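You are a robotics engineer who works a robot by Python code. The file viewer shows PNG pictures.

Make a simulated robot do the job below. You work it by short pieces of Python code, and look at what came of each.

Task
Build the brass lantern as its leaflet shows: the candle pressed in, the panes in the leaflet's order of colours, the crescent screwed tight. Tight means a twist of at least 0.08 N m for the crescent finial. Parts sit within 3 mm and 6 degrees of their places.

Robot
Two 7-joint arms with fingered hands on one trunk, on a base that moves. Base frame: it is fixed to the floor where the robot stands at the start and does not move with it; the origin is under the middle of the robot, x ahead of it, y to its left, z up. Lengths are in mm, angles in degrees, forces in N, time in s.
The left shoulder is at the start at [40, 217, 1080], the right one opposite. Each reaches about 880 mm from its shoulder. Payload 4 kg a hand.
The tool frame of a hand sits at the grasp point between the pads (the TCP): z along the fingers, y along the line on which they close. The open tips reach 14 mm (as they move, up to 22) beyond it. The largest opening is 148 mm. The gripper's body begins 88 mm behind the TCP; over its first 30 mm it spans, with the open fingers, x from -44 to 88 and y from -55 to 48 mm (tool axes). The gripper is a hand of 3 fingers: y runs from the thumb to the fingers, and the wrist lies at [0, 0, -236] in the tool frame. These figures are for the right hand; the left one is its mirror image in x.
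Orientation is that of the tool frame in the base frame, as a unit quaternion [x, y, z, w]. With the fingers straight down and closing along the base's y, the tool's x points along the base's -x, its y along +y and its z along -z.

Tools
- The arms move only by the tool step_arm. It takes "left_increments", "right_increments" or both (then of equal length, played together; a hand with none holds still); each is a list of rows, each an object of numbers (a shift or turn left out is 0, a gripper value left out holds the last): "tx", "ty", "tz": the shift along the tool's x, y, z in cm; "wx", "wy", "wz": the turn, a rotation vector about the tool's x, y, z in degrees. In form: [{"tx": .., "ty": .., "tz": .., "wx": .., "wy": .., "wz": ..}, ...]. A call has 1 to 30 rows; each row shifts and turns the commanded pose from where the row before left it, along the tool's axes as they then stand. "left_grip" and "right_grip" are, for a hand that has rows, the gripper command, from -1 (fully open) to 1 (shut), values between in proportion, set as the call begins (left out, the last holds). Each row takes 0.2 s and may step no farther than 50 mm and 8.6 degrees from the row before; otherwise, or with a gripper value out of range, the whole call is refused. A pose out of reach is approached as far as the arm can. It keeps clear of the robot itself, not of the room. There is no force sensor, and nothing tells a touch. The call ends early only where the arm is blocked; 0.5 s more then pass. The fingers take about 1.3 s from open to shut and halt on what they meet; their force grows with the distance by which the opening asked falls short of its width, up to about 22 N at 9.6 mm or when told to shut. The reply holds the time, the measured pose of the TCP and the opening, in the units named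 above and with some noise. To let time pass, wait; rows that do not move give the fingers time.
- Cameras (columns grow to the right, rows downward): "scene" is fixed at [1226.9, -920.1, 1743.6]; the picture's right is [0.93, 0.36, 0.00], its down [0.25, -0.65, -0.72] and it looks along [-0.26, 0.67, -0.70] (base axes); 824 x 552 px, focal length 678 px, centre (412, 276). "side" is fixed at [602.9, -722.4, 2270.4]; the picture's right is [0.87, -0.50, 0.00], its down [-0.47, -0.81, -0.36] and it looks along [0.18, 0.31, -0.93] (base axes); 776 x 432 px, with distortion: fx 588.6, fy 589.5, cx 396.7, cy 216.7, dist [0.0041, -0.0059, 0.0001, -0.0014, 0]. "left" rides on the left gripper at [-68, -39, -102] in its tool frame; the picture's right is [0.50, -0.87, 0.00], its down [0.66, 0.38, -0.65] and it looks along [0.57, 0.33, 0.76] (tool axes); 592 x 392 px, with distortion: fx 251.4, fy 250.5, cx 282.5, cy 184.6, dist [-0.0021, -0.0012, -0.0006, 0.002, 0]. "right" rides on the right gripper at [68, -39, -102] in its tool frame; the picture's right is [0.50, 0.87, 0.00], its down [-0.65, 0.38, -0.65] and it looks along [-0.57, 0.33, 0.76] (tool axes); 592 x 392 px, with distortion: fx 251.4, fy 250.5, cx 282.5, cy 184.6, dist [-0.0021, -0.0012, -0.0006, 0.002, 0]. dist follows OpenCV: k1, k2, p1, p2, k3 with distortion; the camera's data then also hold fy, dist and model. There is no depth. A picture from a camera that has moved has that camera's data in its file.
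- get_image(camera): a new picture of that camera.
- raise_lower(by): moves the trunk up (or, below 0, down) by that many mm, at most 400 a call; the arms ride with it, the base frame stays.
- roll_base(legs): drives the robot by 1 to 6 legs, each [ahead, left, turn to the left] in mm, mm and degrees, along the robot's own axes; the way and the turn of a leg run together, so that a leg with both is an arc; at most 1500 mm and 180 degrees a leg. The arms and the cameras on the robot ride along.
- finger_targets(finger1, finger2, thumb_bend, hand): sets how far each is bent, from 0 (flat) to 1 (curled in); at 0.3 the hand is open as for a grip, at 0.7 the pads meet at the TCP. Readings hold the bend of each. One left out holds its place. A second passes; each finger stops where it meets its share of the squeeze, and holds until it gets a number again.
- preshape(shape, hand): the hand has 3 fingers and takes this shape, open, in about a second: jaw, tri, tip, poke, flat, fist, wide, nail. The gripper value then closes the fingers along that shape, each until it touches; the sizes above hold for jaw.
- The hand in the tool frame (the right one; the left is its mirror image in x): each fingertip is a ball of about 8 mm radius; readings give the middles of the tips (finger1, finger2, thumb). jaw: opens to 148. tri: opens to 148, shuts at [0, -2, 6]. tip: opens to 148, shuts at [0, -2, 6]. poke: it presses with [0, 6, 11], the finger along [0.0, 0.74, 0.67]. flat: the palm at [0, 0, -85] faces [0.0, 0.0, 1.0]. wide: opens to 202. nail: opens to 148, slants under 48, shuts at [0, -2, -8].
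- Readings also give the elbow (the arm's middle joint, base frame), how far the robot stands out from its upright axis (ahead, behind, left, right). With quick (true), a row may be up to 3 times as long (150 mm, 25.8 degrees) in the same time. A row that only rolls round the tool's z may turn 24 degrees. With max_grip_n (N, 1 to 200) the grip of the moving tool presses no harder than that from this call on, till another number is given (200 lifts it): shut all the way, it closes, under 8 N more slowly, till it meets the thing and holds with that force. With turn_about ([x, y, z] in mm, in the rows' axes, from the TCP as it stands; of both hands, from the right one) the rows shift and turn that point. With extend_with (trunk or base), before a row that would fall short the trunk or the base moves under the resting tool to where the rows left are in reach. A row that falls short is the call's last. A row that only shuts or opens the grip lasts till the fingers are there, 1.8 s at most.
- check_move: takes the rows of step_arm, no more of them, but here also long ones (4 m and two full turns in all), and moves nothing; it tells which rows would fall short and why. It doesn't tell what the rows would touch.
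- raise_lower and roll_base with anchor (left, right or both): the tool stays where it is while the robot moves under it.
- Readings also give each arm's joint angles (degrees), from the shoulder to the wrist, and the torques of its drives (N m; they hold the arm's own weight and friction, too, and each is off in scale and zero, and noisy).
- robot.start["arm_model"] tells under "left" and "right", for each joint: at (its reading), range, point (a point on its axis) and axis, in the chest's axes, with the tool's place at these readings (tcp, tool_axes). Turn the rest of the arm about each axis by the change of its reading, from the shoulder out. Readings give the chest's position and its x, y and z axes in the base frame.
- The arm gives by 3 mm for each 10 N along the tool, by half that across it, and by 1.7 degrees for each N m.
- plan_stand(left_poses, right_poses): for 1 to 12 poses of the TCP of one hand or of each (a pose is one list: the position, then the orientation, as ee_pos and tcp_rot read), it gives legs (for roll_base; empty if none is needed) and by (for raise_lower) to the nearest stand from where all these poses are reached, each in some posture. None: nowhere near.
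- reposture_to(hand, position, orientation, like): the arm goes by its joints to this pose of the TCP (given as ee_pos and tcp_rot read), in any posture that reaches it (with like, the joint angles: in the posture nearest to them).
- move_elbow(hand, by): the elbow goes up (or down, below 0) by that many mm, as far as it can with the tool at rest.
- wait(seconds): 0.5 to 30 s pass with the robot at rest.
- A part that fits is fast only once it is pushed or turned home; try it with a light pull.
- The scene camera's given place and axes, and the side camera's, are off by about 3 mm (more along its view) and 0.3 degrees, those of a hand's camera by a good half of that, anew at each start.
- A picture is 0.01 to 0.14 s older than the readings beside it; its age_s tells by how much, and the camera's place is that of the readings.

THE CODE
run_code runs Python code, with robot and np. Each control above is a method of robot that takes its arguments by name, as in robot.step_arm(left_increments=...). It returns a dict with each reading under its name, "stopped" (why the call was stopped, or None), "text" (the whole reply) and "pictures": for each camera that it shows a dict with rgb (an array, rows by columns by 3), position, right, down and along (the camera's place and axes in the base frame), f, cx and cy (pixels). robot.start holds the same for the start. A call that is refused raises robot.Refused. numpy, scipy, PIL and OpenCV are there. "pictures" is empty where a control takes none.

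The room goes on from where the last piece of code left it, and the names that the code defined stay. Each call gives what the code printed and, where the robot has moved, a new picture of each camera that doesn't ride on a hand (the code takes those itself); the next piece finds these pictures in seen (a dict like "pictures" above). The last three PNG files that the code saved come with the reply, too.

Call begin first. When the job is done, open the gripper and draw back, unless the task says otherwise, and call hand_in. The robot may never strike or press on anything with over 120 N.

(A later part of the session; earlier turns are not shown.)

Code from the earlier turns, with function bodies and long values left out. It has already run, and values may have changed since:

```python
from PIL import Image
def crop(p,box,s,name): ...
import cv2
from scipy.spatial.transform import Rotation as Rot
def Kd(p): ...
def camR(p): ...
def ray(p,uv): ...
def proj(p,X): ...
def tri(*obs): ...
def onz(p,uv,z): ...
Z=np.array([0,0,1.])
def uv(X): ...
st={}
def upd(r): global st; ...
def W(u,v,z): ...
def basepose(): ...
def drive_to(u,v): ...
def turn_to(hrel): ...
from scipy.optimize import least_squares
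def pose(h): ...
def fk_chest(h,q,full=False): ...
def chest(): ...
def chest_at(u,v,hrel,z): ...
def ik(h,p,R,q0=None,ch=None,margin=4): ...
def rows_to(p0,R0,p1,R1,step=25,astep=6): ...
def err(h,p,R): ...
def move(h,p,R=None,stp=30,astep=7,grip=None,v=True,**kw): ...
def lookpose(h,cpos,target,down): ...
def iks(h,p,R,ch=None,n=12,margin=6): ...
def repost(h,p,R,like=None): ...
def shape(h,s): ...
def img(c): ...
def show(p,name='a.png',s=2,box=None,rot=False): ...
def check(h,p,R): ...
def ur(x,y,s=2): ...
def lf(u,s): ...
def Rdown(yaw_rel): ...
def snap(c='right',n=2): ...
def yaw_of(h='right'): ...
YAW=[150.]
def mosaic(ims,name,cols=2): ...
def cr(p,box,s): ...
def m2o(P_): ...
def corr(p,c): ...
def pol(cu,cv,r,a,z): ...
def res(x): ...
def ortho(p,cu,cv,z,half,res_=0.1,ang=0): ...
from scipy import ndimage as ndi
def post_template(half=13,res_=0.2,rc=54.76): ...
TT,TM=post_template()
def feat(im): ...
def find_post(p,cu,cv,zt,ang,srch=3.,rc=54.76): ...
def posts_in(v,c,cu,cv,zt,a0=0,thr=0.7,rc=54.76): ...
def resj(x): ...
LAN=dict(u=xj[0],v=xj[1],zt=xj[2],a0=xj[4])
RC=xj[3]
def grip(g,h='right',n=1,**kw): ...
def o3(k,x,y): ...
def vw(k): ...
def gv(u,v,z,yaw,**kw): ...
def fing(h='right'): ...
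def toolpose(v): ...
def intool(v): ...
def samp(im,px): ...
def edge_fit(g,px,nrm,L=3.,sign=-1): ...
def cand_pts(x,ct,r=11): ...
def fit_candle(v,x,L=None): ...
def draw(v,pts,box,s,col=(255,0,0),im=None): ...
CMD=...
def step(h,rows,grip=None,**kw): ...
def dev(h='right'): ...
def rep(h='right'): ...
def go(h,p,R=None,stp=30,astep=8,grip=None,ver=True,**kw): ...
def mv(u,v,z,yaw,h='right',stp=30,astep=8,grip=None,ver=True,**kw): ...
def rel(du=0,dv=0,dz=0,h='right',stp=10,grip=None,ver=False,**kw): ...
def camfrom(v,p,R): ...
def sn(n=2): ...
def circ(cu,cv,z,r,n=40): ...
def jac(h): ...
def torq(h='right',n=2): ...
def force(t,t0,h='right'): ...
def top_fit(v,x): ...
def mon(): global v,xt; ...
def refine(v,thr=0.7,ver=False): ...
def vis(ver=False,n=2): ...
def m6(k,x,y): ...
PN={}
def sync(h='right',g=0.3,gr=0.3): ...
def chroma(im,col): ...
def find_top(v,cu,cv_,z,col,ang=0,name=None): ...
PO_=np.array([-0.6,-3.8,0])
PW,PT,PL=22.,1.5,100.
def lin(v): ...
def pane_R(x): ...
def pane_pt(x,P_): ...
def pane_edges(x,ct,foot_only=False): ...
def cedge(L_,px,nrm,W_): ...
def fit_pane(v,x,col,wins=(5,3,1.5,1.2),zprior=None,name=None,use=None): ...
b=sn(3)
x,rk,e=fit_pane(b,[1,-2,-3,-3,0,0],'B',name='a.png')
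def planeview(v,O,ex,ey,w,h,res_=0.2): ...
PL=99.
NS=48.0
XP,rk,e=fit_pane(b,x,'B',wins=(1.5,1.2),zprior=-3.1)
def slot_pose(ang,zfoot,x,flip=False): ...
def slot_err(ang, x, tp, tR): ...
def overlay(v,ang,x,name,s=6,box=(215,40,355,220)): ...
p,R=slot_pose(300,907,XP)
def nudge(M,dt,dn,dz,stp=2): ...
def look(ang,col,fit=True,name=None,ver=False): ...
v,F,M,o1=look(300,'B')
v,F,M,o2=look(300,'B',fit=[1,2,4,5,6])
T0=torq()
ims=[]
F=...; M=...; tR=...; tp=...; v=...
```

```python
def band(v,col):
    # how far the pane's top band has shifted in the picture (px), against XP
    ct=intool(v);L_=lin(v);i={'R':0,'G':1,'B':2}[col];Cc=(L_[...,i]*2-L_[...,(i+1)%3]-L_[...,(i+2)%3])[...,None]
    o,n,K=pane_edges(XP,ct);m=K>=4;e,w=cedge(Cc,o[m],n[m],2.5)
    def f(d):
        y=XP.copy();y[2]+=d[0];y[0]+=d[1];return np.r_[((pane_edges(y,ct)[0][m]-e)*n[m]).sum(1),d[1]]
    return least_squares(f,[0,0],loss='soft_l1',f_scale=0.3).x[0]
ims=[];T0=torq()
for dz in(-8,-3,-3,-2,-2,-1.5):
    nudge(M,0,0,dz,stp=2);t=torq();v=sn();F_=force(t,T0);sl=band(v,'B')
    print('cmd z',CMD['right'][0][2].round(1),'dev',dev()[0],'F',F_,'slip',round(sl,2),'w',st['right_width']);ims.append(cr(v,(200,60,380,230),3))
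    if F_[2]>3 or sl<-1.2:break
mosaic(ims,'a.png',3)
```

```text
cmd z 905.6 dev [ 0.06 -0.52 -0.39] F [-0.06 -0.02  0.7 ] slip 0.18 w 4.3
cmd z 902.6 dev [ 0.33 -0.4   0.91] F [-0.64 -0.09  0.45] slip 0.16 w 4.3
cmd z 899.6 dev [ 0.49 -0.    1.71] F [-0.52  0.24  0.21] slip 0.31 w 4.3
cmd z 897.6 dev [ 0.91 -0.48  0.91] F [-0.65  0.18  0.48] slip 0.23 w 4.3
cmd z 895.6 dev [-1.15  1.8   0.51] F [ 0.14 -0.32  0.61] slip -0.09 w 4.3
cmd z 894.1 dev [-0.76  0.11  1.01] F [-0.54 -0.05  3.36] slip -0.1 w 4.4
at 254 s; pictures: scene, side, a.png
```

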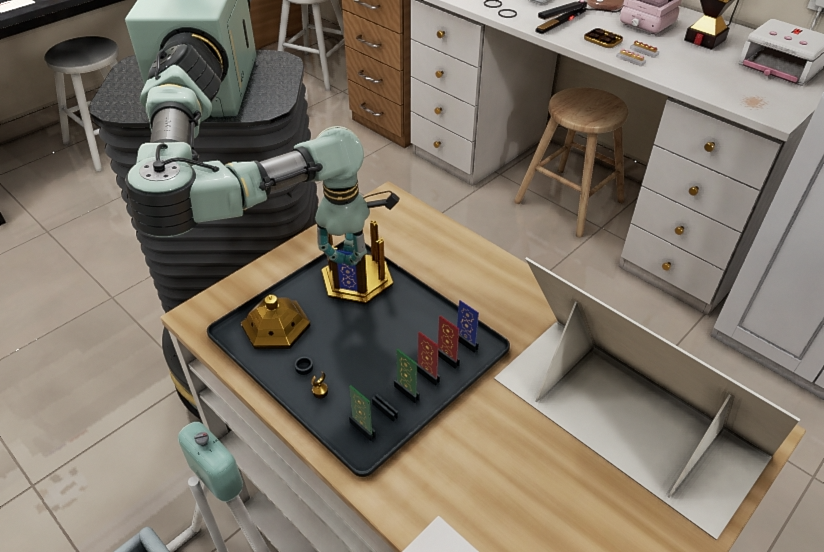

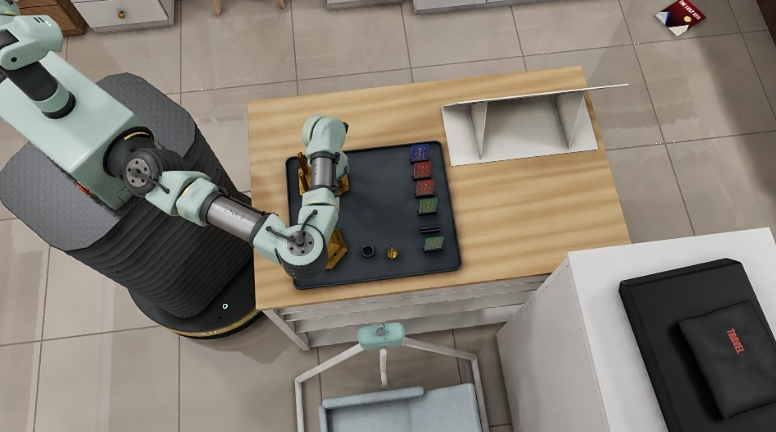

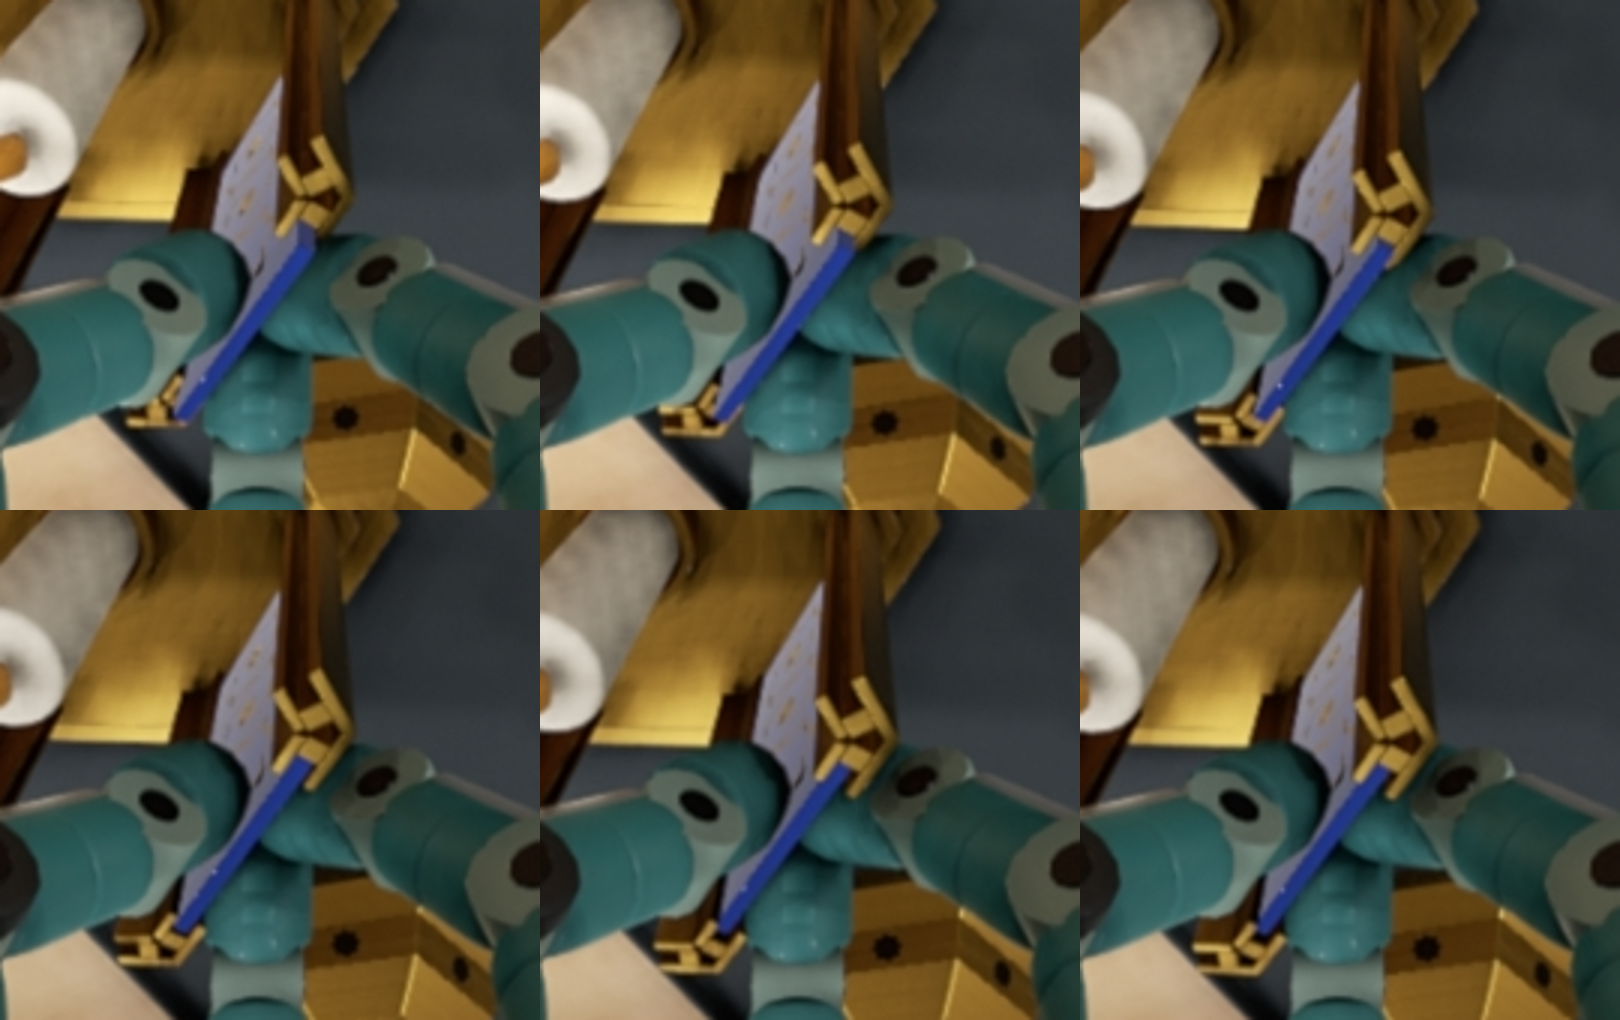

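```python
def stat(col):
    t=torq();v=sn();F_=force(t,T0);sl=band(v,col)
    o=posts_in(v,np.zeros(6),LAN['u'],LAN['v'],LAN['zt'],LAN['a0'],0.7,RC)
    print('cmd z',CMD['right'][0][2].round(1),'dev',dev()[0],'F',F_,'slip',round(sl,2),'w',st['right_width'],[(a_,(X-uv(pol(LAN['u'],LAN['v'],RC,a_,0)))[:2].round(1).tolist()) for a_,px,s_,X in o]);return F_,sl,v
for dz in(-1.2,2.4,1.2,1.2):
    nudge(M,0,0,dz,stp=1);F_,sl,v=stat('B')
```

```text
cmd z 892.9 dev [-0.71  0.25  1.91] F [-0.66 -0.39  6.05] slip -0.36 w 4.3 [(270, [2.6, 0.9]), (330, [1.4, 0.3])]
cmd z 895.3 dev [-0.51 -0.21  0.31] F [-0.56  0.11 -0.2 ] slip 0.36 w 4.3 [(150, [1.7, -0.7]), (270, [1.1, -0.0]), (330, [0.7, -0.1])]
cmd z 896.5 dev [-0.05 -0.78  0.11] F [-0.78  0.08  0.67] slip 0.26 w 4.3 [(150, [0.8, -0.4]), (270, [0.5, -0.3]), (330, [0.4, -0.2])]
cmd z 897.7 dev [ 1.47 -0.02  1.01] F [-0.92  0.29  0.04] slip 0.27 w 4.3 [(150, [1.0, -0.2]), (270, [0.6, 0.2]), (330, [0.4, 0.1])]
at 260 s; pictures: scene, side
```

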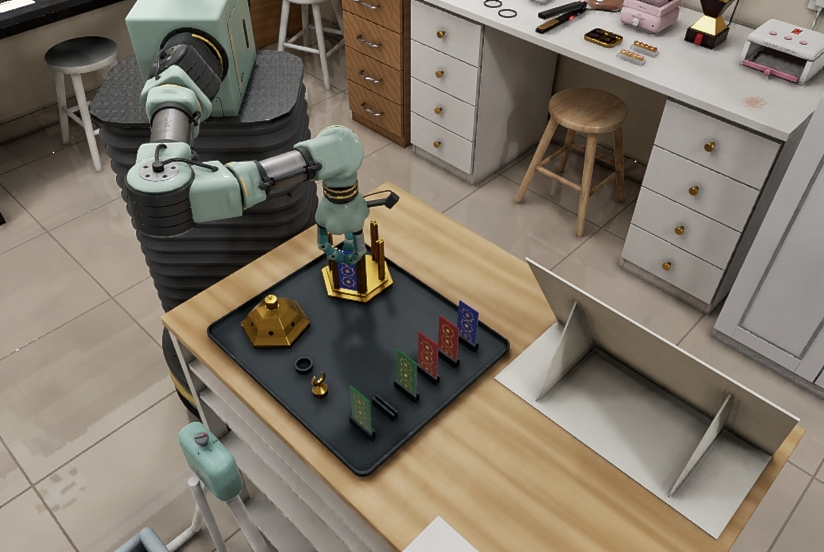

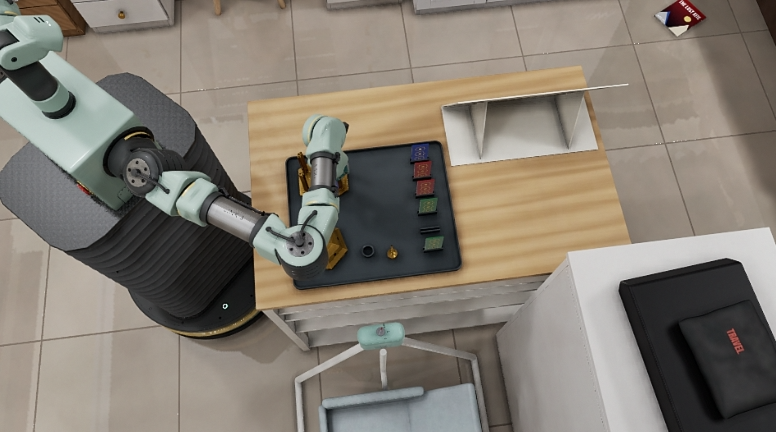

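```python
nudge(M,0,0,-2.4,stp=1)
grip(0.78);upd(robot.wait(seconds=0.5));fing()
rel(0,0,30,stp=6);grip(0.6)
mv(LAN['u'],LAN['v'],965,300);sync()
v,tp,tR=vis(True);print(uv(tp-CMD['right'][0]));show(v,'a.png',3.5,(130,0,440,290))
```

```text
w 17.4 [[13.5, 8.2, 6.0], [-13.9, 7.2, 6.5], [-0.4, -17.2, 4.9]] [0.66, 0.66, 0.65] at [742.31 222.41 894.7 ]
r cmd [714.15 267.08 965.  ] dev [-0.62 -0.1  -0.5 ] [-0.05 -0.15  0.08] q [ 123.   76. -117.  130. -116.  109.  -58.] elb z 1197.0 w 29.5
posts [30, 150, 210, 270, 330] res [0.2  0.1  0.26 0.2  0.25] corr [-1.17 -0.27  0.64  0.01  0.15  0.09]
[-0.79  0.24 -0.67]
at 268 s; pictures: scene, side, a.png
```

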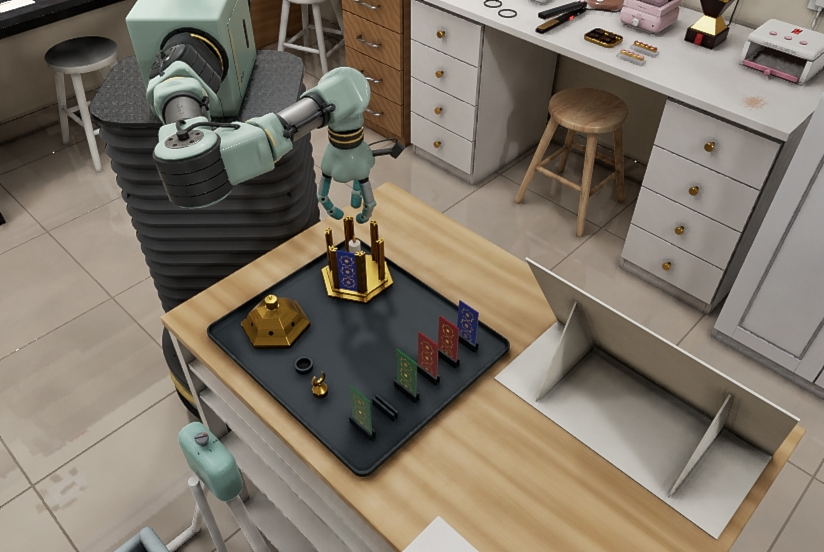

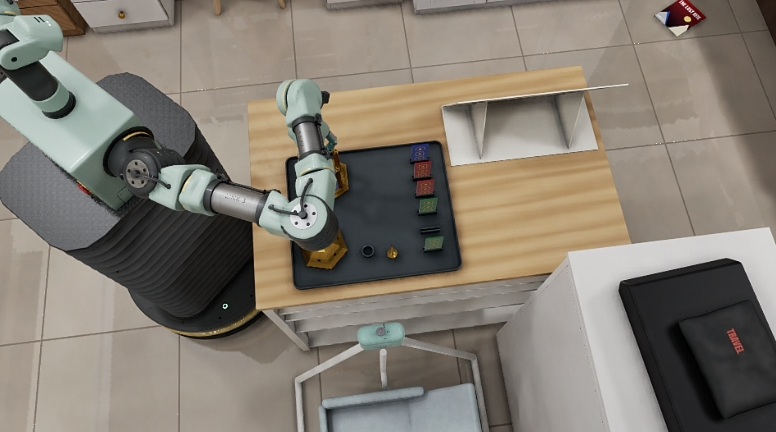

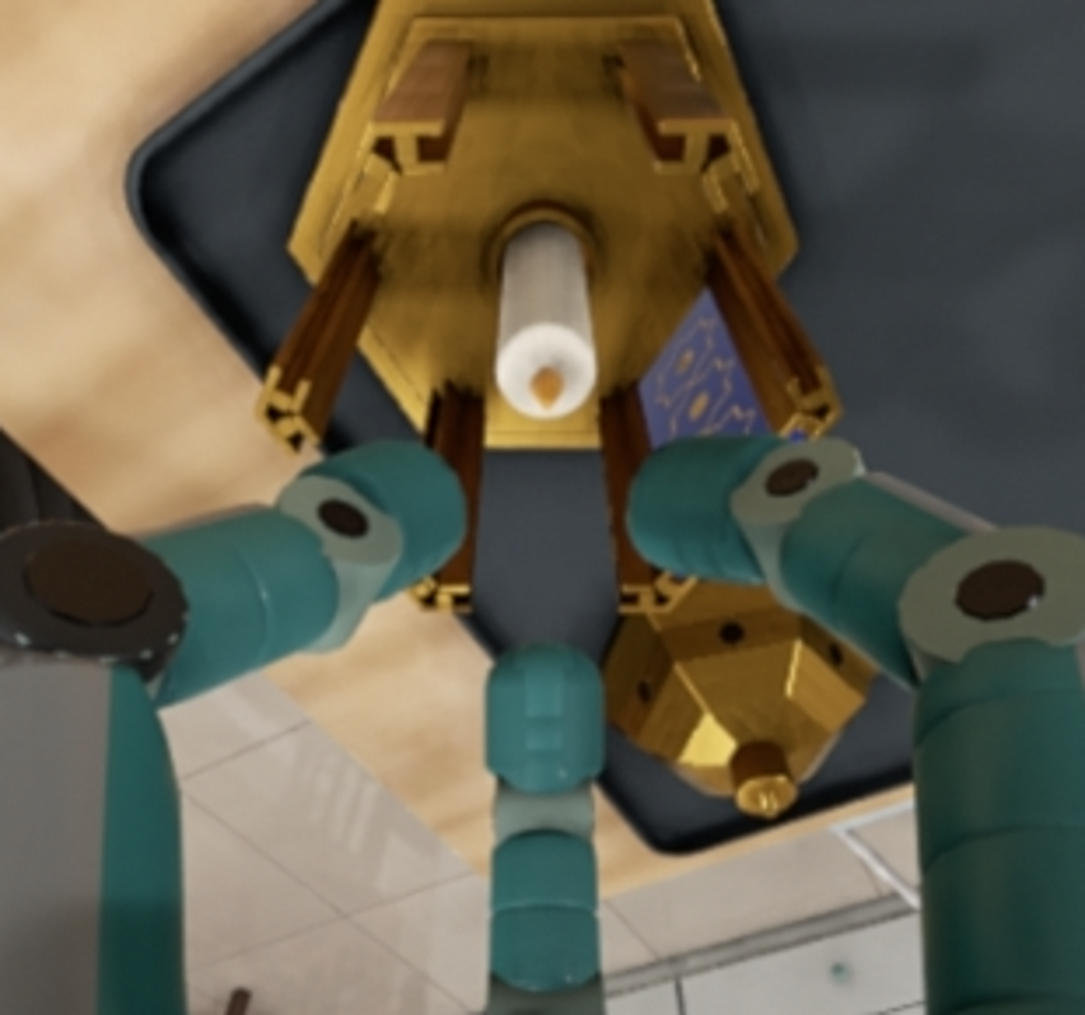

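```python
def pick_pane(n,yaw):
    col=n[0];c=PN[n].copy();t=uv(W(*c)-Rdown(yaw)@PO_)
    mv(t[0]-30,t[1],985,yaw,grip=0.6);sync()
    mv(t[0],t[1],925,yaw);sync();upd(robot.wait(seconds=0.5));a=sn();c1,ang,sc=find_top(a,*c,col);print('top',c1,round(ang,2),round(sc,2))
    assert np.linalg.norm(c1-c)<4 and sc>0.3
    t=uv(W(*c1)-Rdown(yaw)@PO_)
    mv(t[0],t[1],903,yaw,stp=10,ver=False);upd(robot.wait(seconds=0.5));a=sn();c2,ang,sc=find_top(a,*c1,col);print('top',c2,round(ang,2),round(sc,2))
    assert np.linalg.norm(c2-c1)<2 and sc>0.3
    t=uv(W(*c2)-Rdown(yaw)@PO_)
    mv(t[0],t[1],881,yaw,stp=6)
    grip(1,max_grip_n=8);upd(robot.wait(seconds=1));fing()
    rel(0,0,12,stp=4);rel(0,0,20,stp=6);upd(robot.wait(seconds=0.5));fing()
    return sn()
def fit_multi(v,col,name=None):
    best=[]
    for rx in np.arange(-9,7,1.5):
        for ry in(-2,0,2):
            x0_=np.array([-0.8,-4+(-rx-3)*-0.15,-3.1,rx,ry,0]);x,rk,e=fit_pane(v,x0_,col,wins=(2,1.5),zprior=-3.1);best.append((e+abs(x[2]+3.1)*0.05,x))
    best.sort(key=lambda b:b[0]);x,rk,e=fit_pane(v,best[0][1],col,wins=(1.5,1.2),zprior=-3.1,name=name)
    print('pane',x,rk,round(e,2),'foot',pane_pt(x,[0,0,PL]));return x
a=pick_pane('R4',270.35)
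rel(-15,0,100,stp=20)
mv(860,190,1020,300);sync();upd(robot.wait(seconds=0.5));b=sn(3)
XP=fit_multi(b,'R','a.png')
```

```text
r cmd [956.42 186.85 985.  ] dev [ 0.52  0.36 -0.  ] [ 0.05 -0.22  0.01] q [ 118.   71. -118.   71. -118.  112.  -84.] elb z 1211.0 w 29.5
r cmd [986.42 186.85 925.  ] dev [-1.02 -0.82 -0.1 ] [-0.02  0.11  0.01] q [ 106.   68. -115.   60. -111.  101.  -85.] elb z 1191.4 w 29.5
top [985.43 190.01 884.47] 0.05 0.57
top [985.22 189.38 884.47] 0.23 0.58
r cmd [985.84 185.58 881.  ] dev [ 1.8  -0.98 -0.2 ] [-0.02  0.11 -0.11] q [  99.   68. -113.   60. -108.   94.  -83.] elb z 1168.0 w 29.5
w 1.5 [[6.6, 4.5, 6.2], [-6.8, 5.0, 6.2], [-0.4, -9.9, 5.7]] [0.7, 0.7, 0.69] at [984.95 183.77 881.8 ]
w 3.4 [[6.0, 3.4, 4.7], [-6.0, 3.8, 5.5], [-0.4, -9.9, 5.7]] [0.71, 0.7, 0.69] at [986.08 185.46 914.2 ]
r cmd [ 860.  190. 1020.] dev [-0.08  0.68  1.8 ] [-0.    0.26 -0.03] q [ 131.   80. -119.   97. -126.  126. -102.] elb z 1199.9 w 1.0
pane [-1.46 -4.14 -2.97 -3.56  1.88  2.83] [ 0.05  0.05  0.16 -0.5   0.19 -0.03 -0.2 ] 0.33 foot [ 1.64  2.09 95.79]
at 285 s; pictures: scene, side, a.png
```

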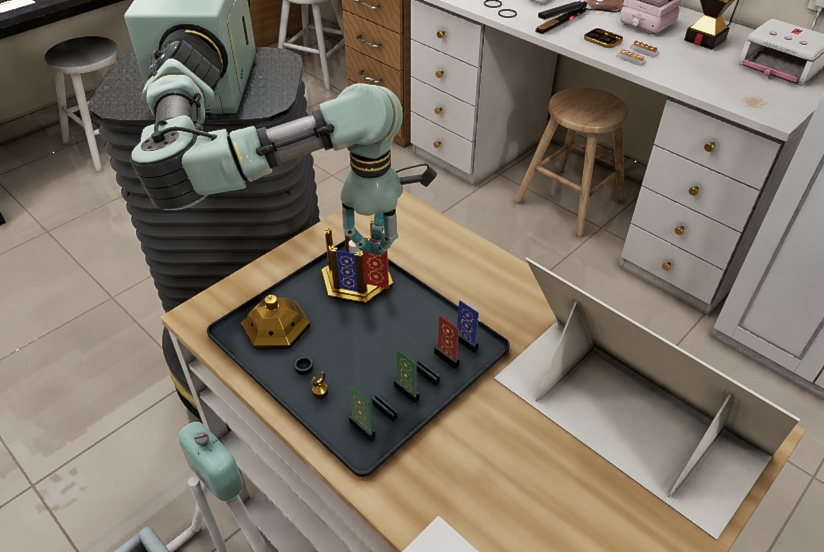

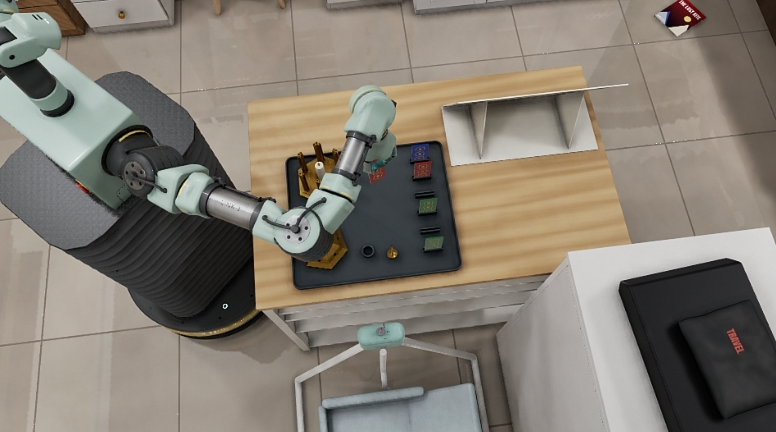

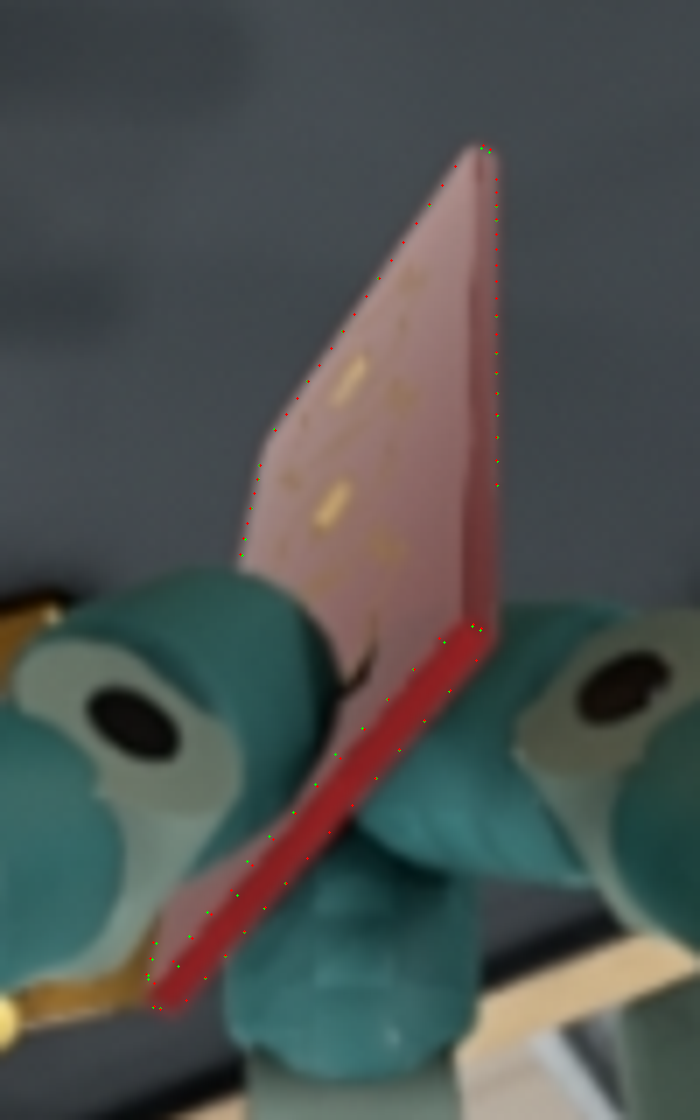

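```python
def align(ang,col,yaw):
    global XP
    YAW[0]=yaw
    p,R=slot_pose(ang,922,XP);go('right',p,R)
    v,F,M,o=look(ang,col,ver=True)
    x,rk,e=fit_pane(v,XP,col,wins=(1.5,1.2),zprior=XP[2])
    d=pane_pt(x,[0,0,PL])-pane_pt(XP,[0,0,PL]);print('foot change',d,round(e,2))
    if abs(x[5]-XP[5])>0.7 or abs(d[1])>0.4: print('  (pane has moved in hand, refit)');XP=x
    p,R=slot_pose(ang,908,XP);off=M.T@np.array([-F[0],-F[1],0]);go('right',p+off*0.8,R,stp=6,ver=False)
    v,F,M,o=look(ang,col)
    nudge(M,-F[0]*0.6,-F[1]*0.7,2.5-F[2])
    for k in range(3):
        v,F,M,o=look(ang,col,ver=(k==0))
        if abs(F[0])<0.45 and abs(F[1])<0.25:break
        nudge(M,-F[0]*0.6,-F[1]*0.6,0)
    return M,o
mv(830,230,1020,340)
M,o=align(0,'R',360);o.save('a.png')
```

```text
r cmd [ 830.  230. 1020.] dev [ 0.44 -1.26  0.2 ] [-0.16 -0.   -0.13] q [ 135.   76. -124.  104. -119.  120. -130.] elb z 1217.0 w 1.5
r cmd [ 766.02  268.7  1017.73] dev [ 1.05 -1.52  0.97] [-0.08 -0.08 -0.42] q [ 132.   72. -122.  113. -112.  117. -138.] elb z 1230.7 w 1.5
posts [30, 210, 270, 330] res [0.13 0.19 0.13 0.2 ] corr [-0.67 -0.46 -1.16 -0.09 -0.05  0.11]
foot t,n,z [ 0.3  -0.99 20.65] yaw 0.11 | cmd z 1017.7 vis-cmd [ 0.4  -1.12  0.76] | pane in hand [-0.36 -0.19  0.02 -0.89  0.48  0.84]
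foot change [ 0.38  1.39 -0.12] 0.35
  (pane has moved in hand, refit)
foot t,n,z [ 0.62 -0.24  6.21] yaw 0.02 | cmd z 1003.7 vis-cmd [ 0.82 -0.98  0.31] | pane in hand [-0.11  0.06  0.1  -0.04  0.06 -0.14]
posts [210, 270] res [0.05 0.06] corr [-0.7  -0.59 -2.19  0.04 -0.06  0.02]
foot t,n,z [ 0.62 -0.8   3.48] yaw 0.06 | cmd z 999.9 vis-cmd [ 1.21 -1.69  1.29] | pane in hand [-0.07  0.21  0.15  0.11  0.33 -0.6 ]
foot t,n,z [-0.67  0.77  2.17] yaw 0.02 | cmd z 999.9 vis-cmd [ 0.3  -0.64 -0.02] | pane in hand [-0.08  0.18  0.1   0.09  0.37 -0.59]
foot t,n,z [-0.05  0.61  2.3 ] yaw 0.04 | cmd z 999.9 vis-cmd [ 0.52 -0.37  0.12] | pane in hand [-0.07  0.2   0.15  0.1   0.36 -0.59]
at 295 s; pictures: scene, side, a.png
```

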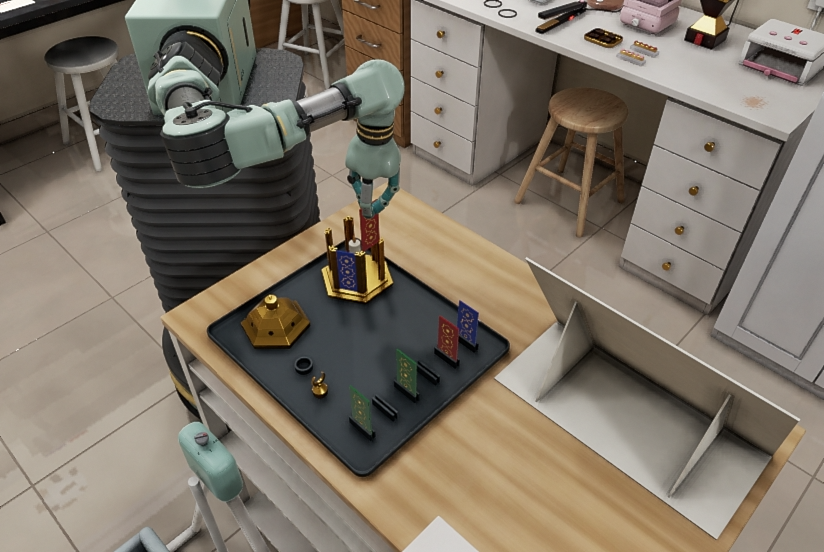

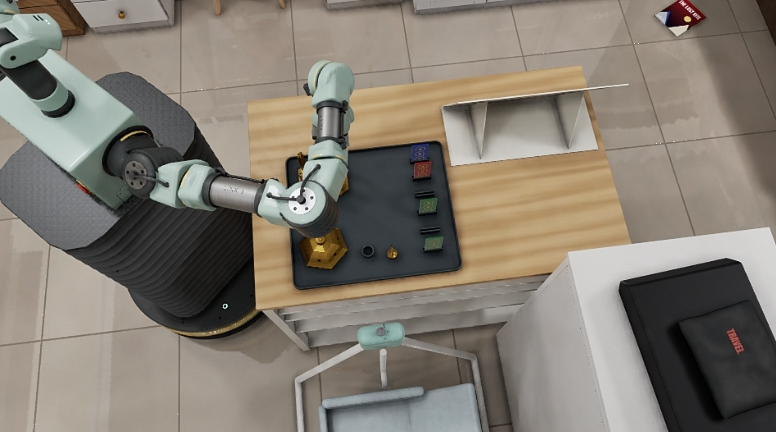

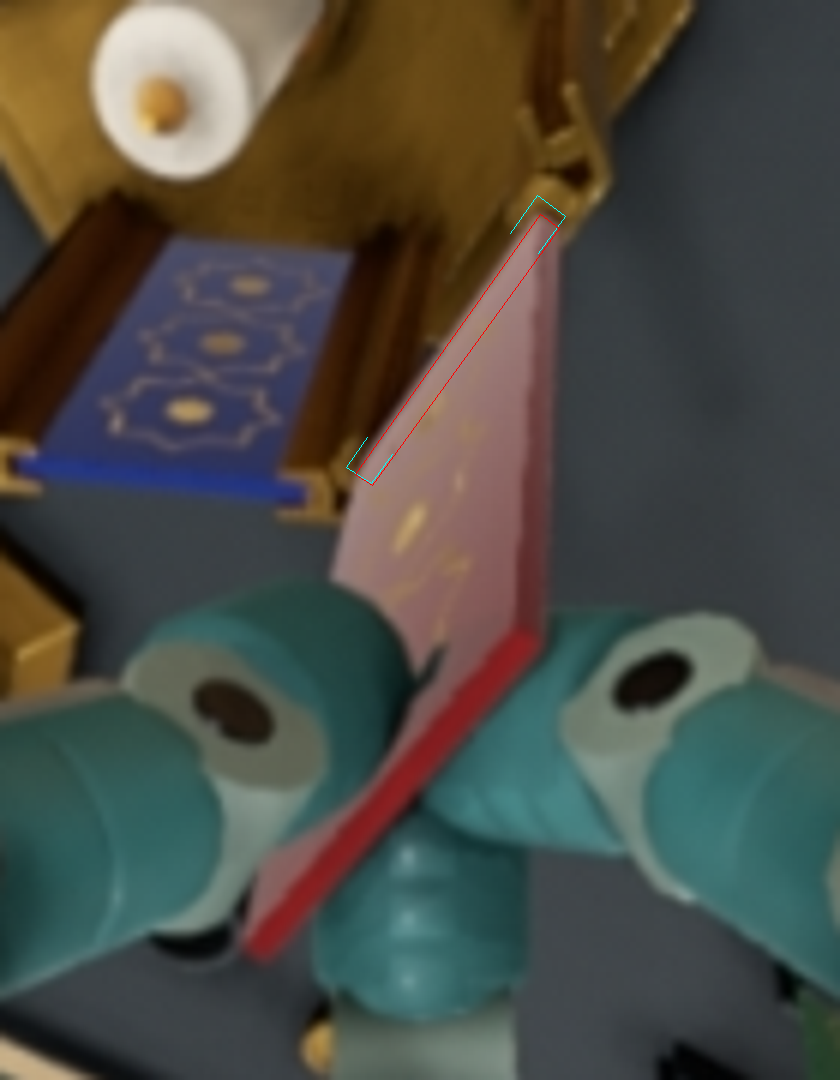

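```python
OCC=[None]
def pane_occ(v,x):
    ct=intool(v);pts=proj(ct,pane_pt(x,[(a*PW,b*PT,c*PL) for a in(-1,1) for b in(-1,1) for c in(0,1)]))-0.5
    m=np.zeros(v['rgb'].shape[:2],np.uint8);cv2.fillConvexPoly(m,(cv2.convexHull(pts.astype(np.float32))*16).round().astype(np.int32),1,shift=4)
    return cv2.dilate(m,np.ones((3,3),np.uint8))
def find_post(p,cu,cv,zt,ang,srch=3.,rc=54.76):
    c=uv(pol(cu,cv,rc,ang,0));t=feat(ortho(p,c[0],c[1],zt,13+srch,0.2,ang-90));M_=TM
    if OCC[0] is not None:
        q=dict(p);q['rgb']=OCC[0]*255;o=ortho(q,c[0],c[1],zt,13,0.2,ang-90);M_=(TM*(ndi.maximum_filter(o,5)<60)).astype(np.float32)
        if M_.sum()<0.35*TM.sum():return np.zeros(2),0,c
    Rr=cv2.matchTemplate(t,TT,cv2.TM_CCOEFF_NORMED,mask=M_);Rr=np.nan_to_num(Rr,nan=-1,posinf=-1,neginf=-1)
    j,i=np.unravel_index(Rr.argmax(),Rr.shape);sc=Rr.max();di=dj=0
    if 0<i<Rr.shape[1]-1 and 0<j<Rr.shape[0]-1:
        di=0.5*(Rr[j,i-1]-Rr[j,i+1])/(Rr[j,i-1]-2*sc+Rr[j,i+1]);dj=0.5*(Rr[j-1,i]-Rr[j+1,i])/(Rr[j-1,i]-2*sc+Rr[j+1,i])
    else: sc=0
    A=(i+di)*0.2-srch;B=-((j+dj)*0.2-srch);a=np.radians(ang-90)
    X=W(c[0]+np.cos(a)*A-np.sin(a)*B,c[1]+np.sin(a)*A+np.cos(a)*B,zt)
    return proj(p,X)[0],sc,uv(X)
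def look(ang,col,fit=True,name=None,ver=False):
    global XP
    upd(robot.wait(seconds=0.5));v=sn(3);x=XP
    if fit is True:x,rk,e=fit_pane(v,XP,col,wins=(1.5,1.2),zprior=XP[2])
    OCC[0]=pane_occ(v,x)
    if np.linalg.norm(dev()[0])>2.5:v=camfrom(v,pose('right')[0],CMD['right'][1])
    v=refine(v,0.6,ver);OCC[0]=None;tp,tR=toolpose(v)
    F,yw,T,M=slot_err(ang,x,tp,tR)
    print('foot t,n,z',F,'yaw',round(yw,2),'lean',T[:2],'| cmd z',CMD['right'][0][2].round(1),'vis-cmd',M@(tp-CMD['right'][0]),'| in hand',x-XP,'slip',round(band(v,col),2))
    global XL,YW;XL=x;YW=yw
    return v,F,M,overlay(v,ang,x,name)
for k in range(2):v,F,M,o=look(0,'R',ver=True)
o.save('a.png')
```

```text
posts [30, 210, 270, 330] res [0.19 0.06 0.13 0.29] corr [-0.49 -0.15 -0.69  0.08 -0.12  0.08]
foot t,n,z [ 0.47 -0.74  2.49] yaw -0.9 lean [-0.73  0.6 ] | cmd z 999.9 vis-cmd [ 0.19 -1.01  0.37] | in hand [ 0.09  0.26  0.05  0.24  0.35 -1.06] slip -0.21
posts [30, 210, 270, 330] res [0.18 0.05 0.13 0.29] corr [-0.47 -0.19 -0.76  0.08 -0.11  0.06]
foot t,n,z [ 0.54 -0.73  2.52] yaw -0.93 lean [-0.68  0.58] | cmd z 999.9 vis-cmd [ 0.26 -1.    0.4 ] | in hand [ 0.13  0.26  0.05  0.23  0.33 -1.07] slip -0.22
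at 296 s; pictures: scene, side, a.png
```

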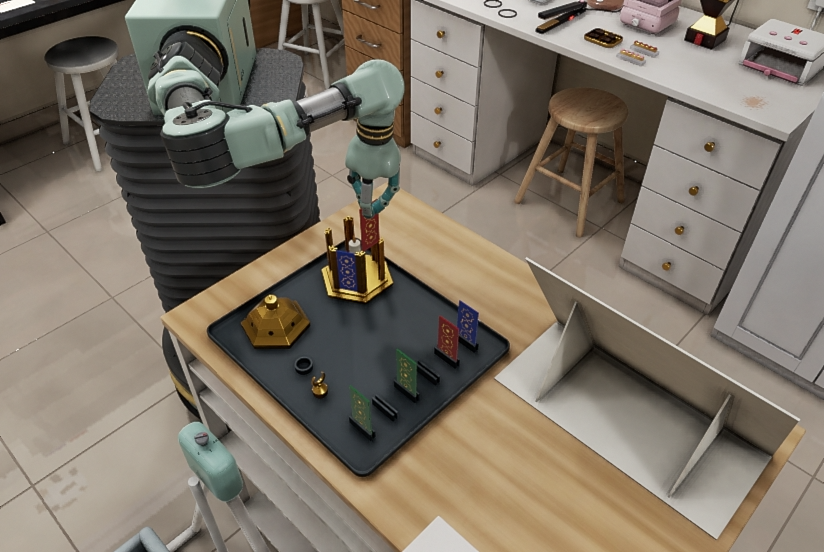

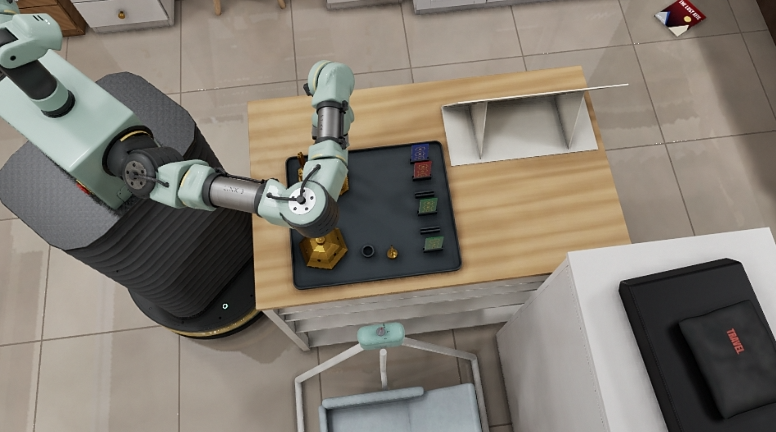

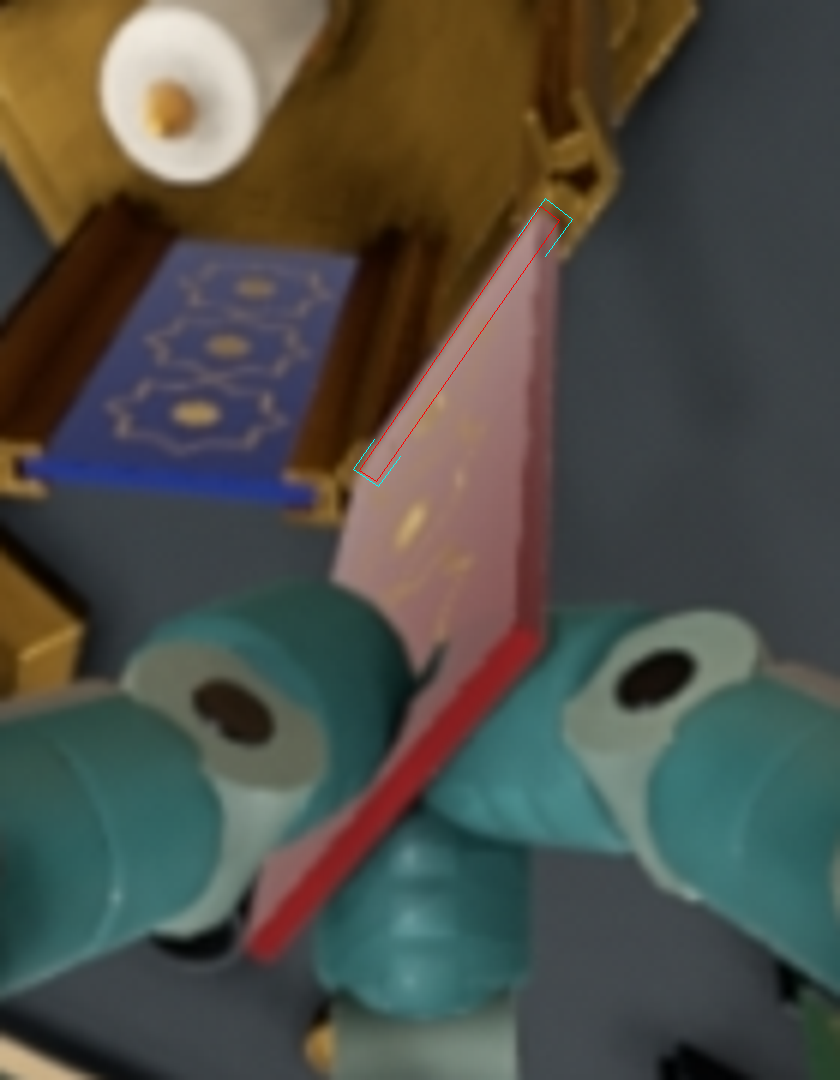

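```python
def adjust(M,F,yw,x,g=(0.6,0.7,0.8),dz=0):
    p,R=CMD['right'];foot=p+R@pane_pt(x,[0,0,PL]);Rz=Rot.from_rotvec(np.radians(yw*g[2])*Z).as_matrix()
    R2=Rz@R;p2=foot+M.T@np.array([-F[0]*g[0],-F[1]*g[1],dz])-R2@pane_pt(x,[0,0,PL]);go('right',p2,R2,2,ver=False)
def servo(ang,col,n=6):
    global XP
    for k in range(n):
        v,F,M,o=look(ang,col,ver=(k==0));XP=XL.copy()
        if abs(F[0])<0.5 and abs(F[1])+abs(YW)*0.38<0.4:return True,M,o
        adjust(M,F,YW if abs(YW)>0.25 else 0,XL,g=(0.6 if abs(F[0])>0.3 else 0,0.6,0.8))
    return False,M,o
ok,M,o1=servo(0,'R');print(ok)
if ok:
    T0=torq();nudge(M,0,0,-6,stp=1);v,F,M,o2=look(0,'R',fit=False);print(force(torq(),T0));mosaic([o1,o2],'a.png')
```

```text
posts [30, 210, 270, 330] res [0.2  0.05 0.12 0.3 ] corr [-0.46 -0.17 -0.69  0.08 -0.12  0.07]
foot t,n,z [ 0.5  -0.72  2.45] yaw -0.92 lean [-0.67  0.6 ] | cmd z 999.9 vis-cmd [ 0.22 -0.99  0.36] | in hand [ 0.14  0.26  0.07  0.23  0.32 -1.07] slip -0.18
foot t,n,z [ 0.55 -0.41  2.15] yaw -0.39 lean [-0.84  0.68] | cmd z 999.9 vis-cmd [ 0.54 -1.03  0.05] | in hand [-0.11  0.    0.01  0.01  0.13 -0.01] slip 0.18
foot t,n,z [-0.65  0.75  1.82] yaw 0.02 lean [-0.59  0.4 ] | cmd z 999.9 vis-cmd [-0.17 -0.38 -0.27] | in hand [ 0.07 -0.   -0.01 -0.01 -0.11  0.01] slip 0.15
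foot t,n,z [-0.04  0.36  2.32] yaw 0.05 lean [-0.65  0.41] | cmd z 999.9 vis-cmd [ 0.01 -0.3   0.22] | in hand [-0.01 -0.01 -0.01 -0.01  0.03 -0.02] slip 0.17
True
foot t,n,z [-0.51  0.33 -3.35] yaw 0.05 lean [-0.56  0.32] | cmd z 993.9 vis-cmd [-0.38 -0.42  0.55] | in hand [0. 0. 0. 0. 0. 0.] slip 0.29
[-0.15 -0.04 -0.38]
at 303 s; pictures: scene, side, a.png
```

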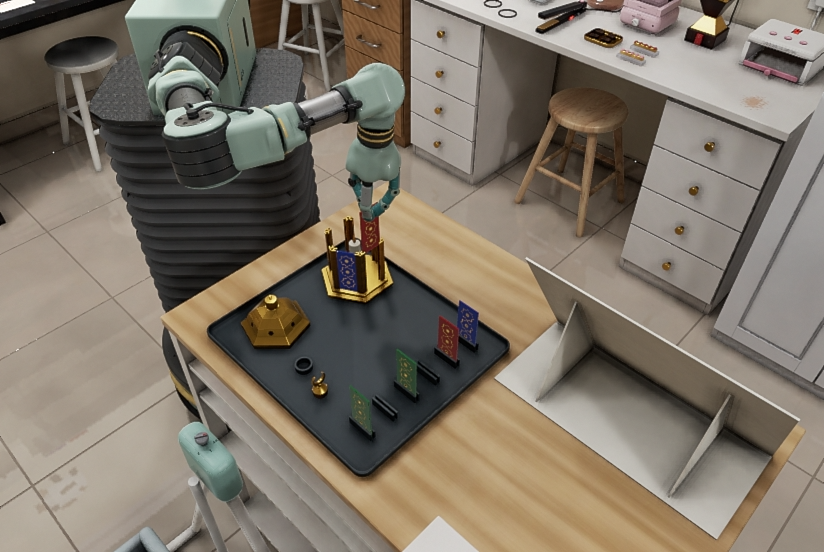

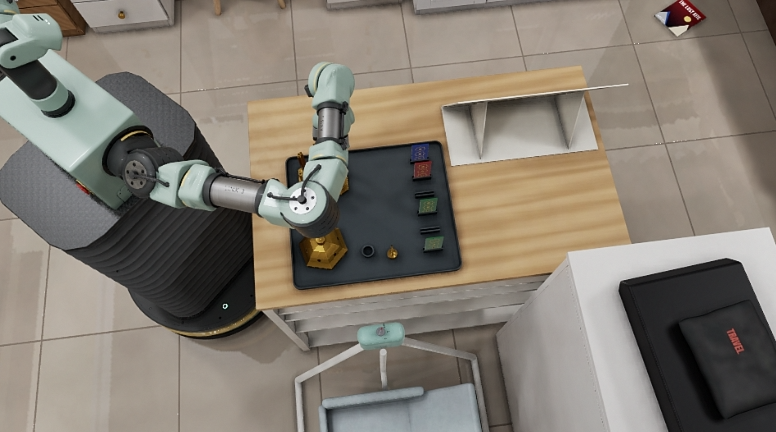

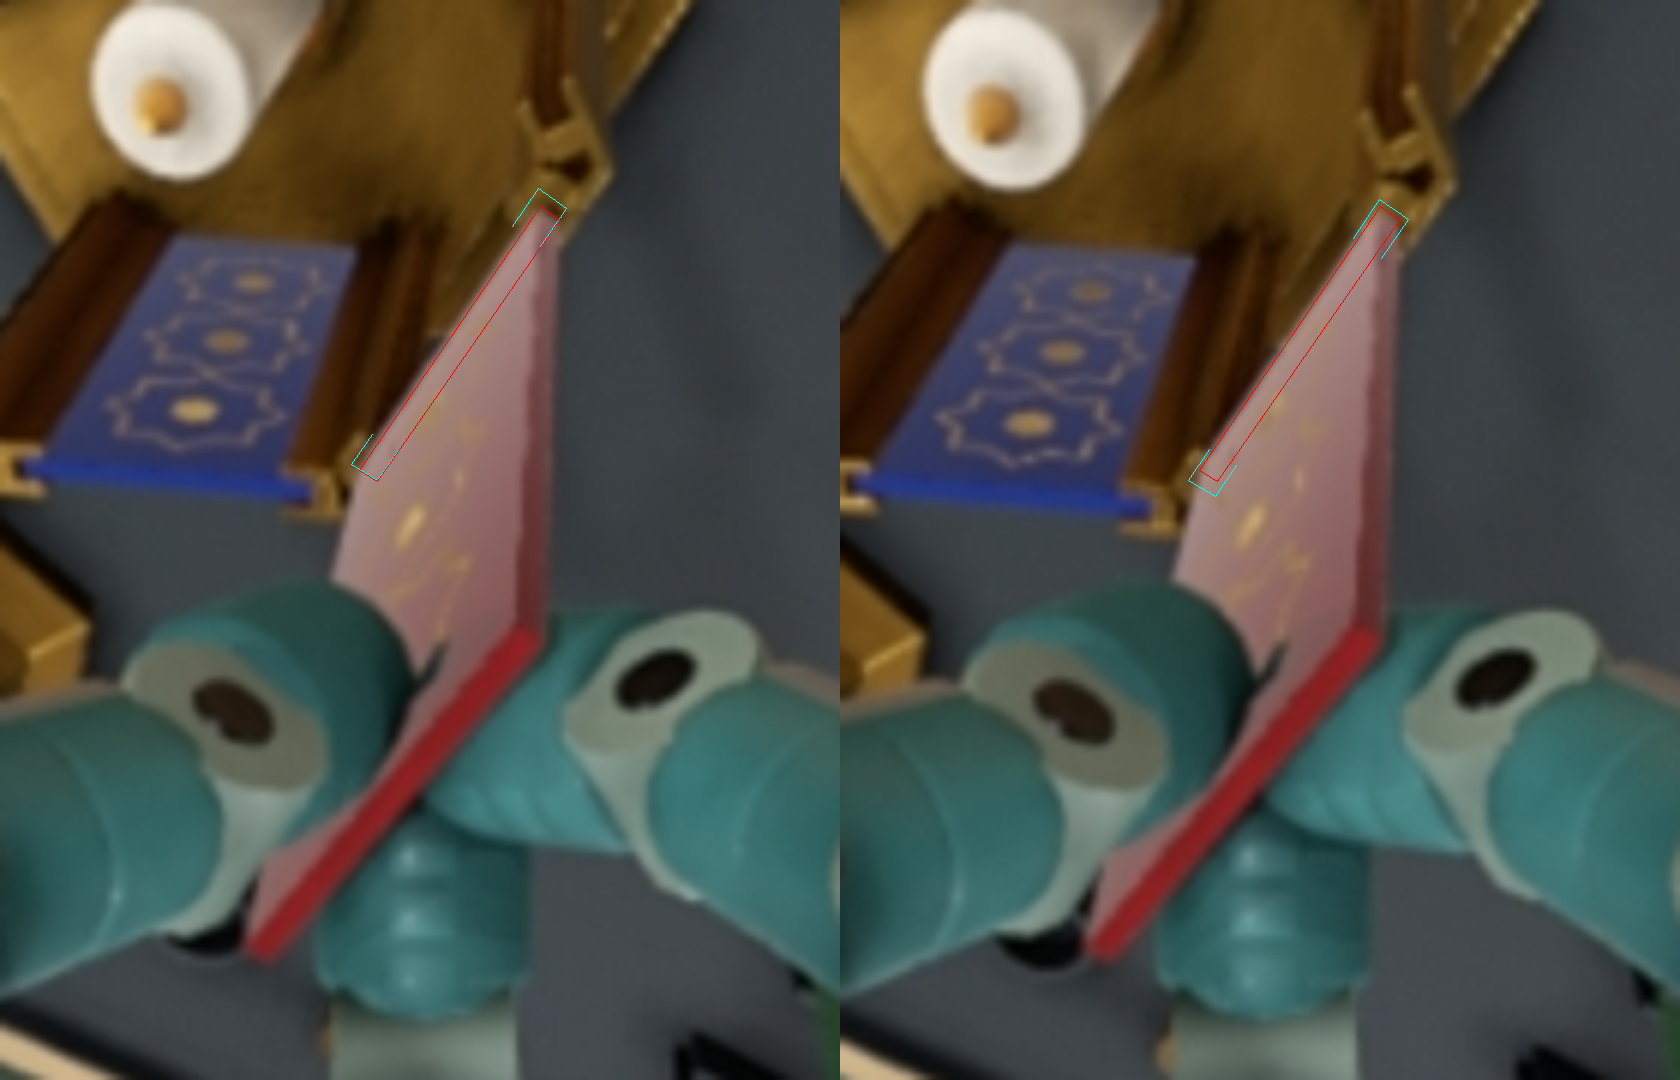

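```python
def slide(ang,col,F,M):
    global T0
    zc=CMD['right'][0][2];p,R=CMD['right'];zseat=zc-((p+R@pane_pt(XP,[0,0,PL]))[2]-(LAN['zt']-101.5))-0.2
    print('seat at cmd z',round(zseat,1));ims=[]
    for zt in(zseat+85,zseat+60,zseat+30,zseat+9):
        nudge(M,0,0,zt-CMD['right'][0][2],stp=4);v,F,M,o=look(ang,col,fit=False);tp,tR=toolpose(v);ims.append(cr(v,(160,20,400,240),2.5))
        _,_,T,_=slot_err(ang,XP,tp,tR);e=F+T*(-F[2]/T[2]);sl=band(v,col);F_=force(torq(n=1),T0);print('   at mouth',e[:2],'F',F_)
        if F_[2]>3 or sl<-1.2:print('RESISTS');mosaic(ims,'a.png',3);return False
        nudge(M,-np.clip(e[0],-1,1)*0.5,-np.clip(e[1],-1,1)*0.5,0)
    T0=torq()
    for zt in(zseat+3,zseat+1,zseat-0.3,zseat-1.3,zseat-2.3):
        nudge(M,0,0,zt-CMD['right'][0][2],stp=2);F_,sl,v=stat(col)
        if F_[2]>2.2 or sl<-1.2:break
    ims.append(cr(v,(160,20,400,240),2.5));mosaic(ims,'a.png',3)
    z=CMD['right'][0][2];print('stopped at',round(z-zseat,1));return z<zseat+0.5
def release(yaw):
    rel(0,0,0.8,stp=1);grip(0.78);upd(robot.wait(seconds=0.5));fing()
    rel(0,0,30,stp=6);mv(LAN['u'],LAN['v'],965,yaw,grip=0.3);sync()
    v,tp,tR=vis(True);print(uv(tp-CMD['right'][0]));show(v,'b.png',3,(130,0,440,260))
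if slide(0,'R',F,M):release(360)
```

```text
seat at cmd z 896.1
foot t,n,z [ -0.87   0.42 -16.2 ] yaw 0.12 lean [-0.59  0.25] | cmd z 981.1 vis-cmd [-0.77 -0.4   0.5 ] | in hand [0. 0. 0. 0. 0. 0.] slip 0.26
   at mouth [-0.97  0.46] F [-0.07  0.1  -1.23]
foot t,n,z [ -0.41   0.64 -41.54] yaw 0.07 lean [-0.61  0.33] | cmd z 956.1 vis-cmd [-0.81  0.12  0.17] | in hand [0. 0. 0. 0. 0. 0.] slip 0.27
   at mouth [-0.67  0.77] F [0.01 0.1  0.5 ]
foot t,n,z [  0.85  -1.78 -72.77] yaw -0.74 lean [-0.7   1.47] | cmd z 926.1 vis-cmd [ 0.09 -0.82 -1.11] | in hand [0. 0. 0. 0. 0. 0.] slip 0.46
   at mouth [ 0.34 -0.7 ] F [0.05 1.06 0.56]
foot t,n,z [ -0.96  -0.43 -93.68] yaw 0.01 lean [-0.71  0.49] | cmd z 905.1 vis-cmd [-1.62 -0.76 -0.98] | in hand [0. 0. 0. 0. 0. 0.] slip 0.34
   at mouth [-1.63  0.03] F [-0.81  2.1   0.16]
cmd z 899.1 dev [ 1.16 -1.21  0.06] F [ 0.46 -0.67  0.59] slip 0.39 w 1.9 [(210, [0.3, 0.6])]
cmd z 897.1 dev [ 0.86 -3.3   0.26] F [ 0.34 -0.37  0.84] slip 0.32 w 1.9 [(210, [0.1, 0.6]), (330, [0.4, 0.9])]
cmd z 895.8 dev [ 0.91 -3.16  1.26] F [ 0.11 -0.25  2.81] slip 0.13 w 1.9 [(210, [0.8, 1.4]), (330, [0.1, 1.7])]
stopped at -0.3
w 16.1 [[14.1, 8.2, 5.3], [-14.3, 8.0, 5.5], [0.2, -15.7, 6.3]] [0.66, 0.65, 0.66] at [767.47 267.79 897.9 ]
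r cmd [714.15 267.08 965.  ] dev [ 1.11 -0.34 -0.5 ] [ 0.13 -0.22 -0.06] q [ 125.   76. -119.  130. -116.  108. -117.] elb z 1201.9 w 50.6
posts [90, 150, 270, 330] res [0.08 0.1  0.08 0.13] corr [-1.17 -0.06 -0.25  0.12 -0.01 -0.09]
[-1.26 -0.23 -0.03]
at 329 s; pictures: scene, side, a.png, b.png
```

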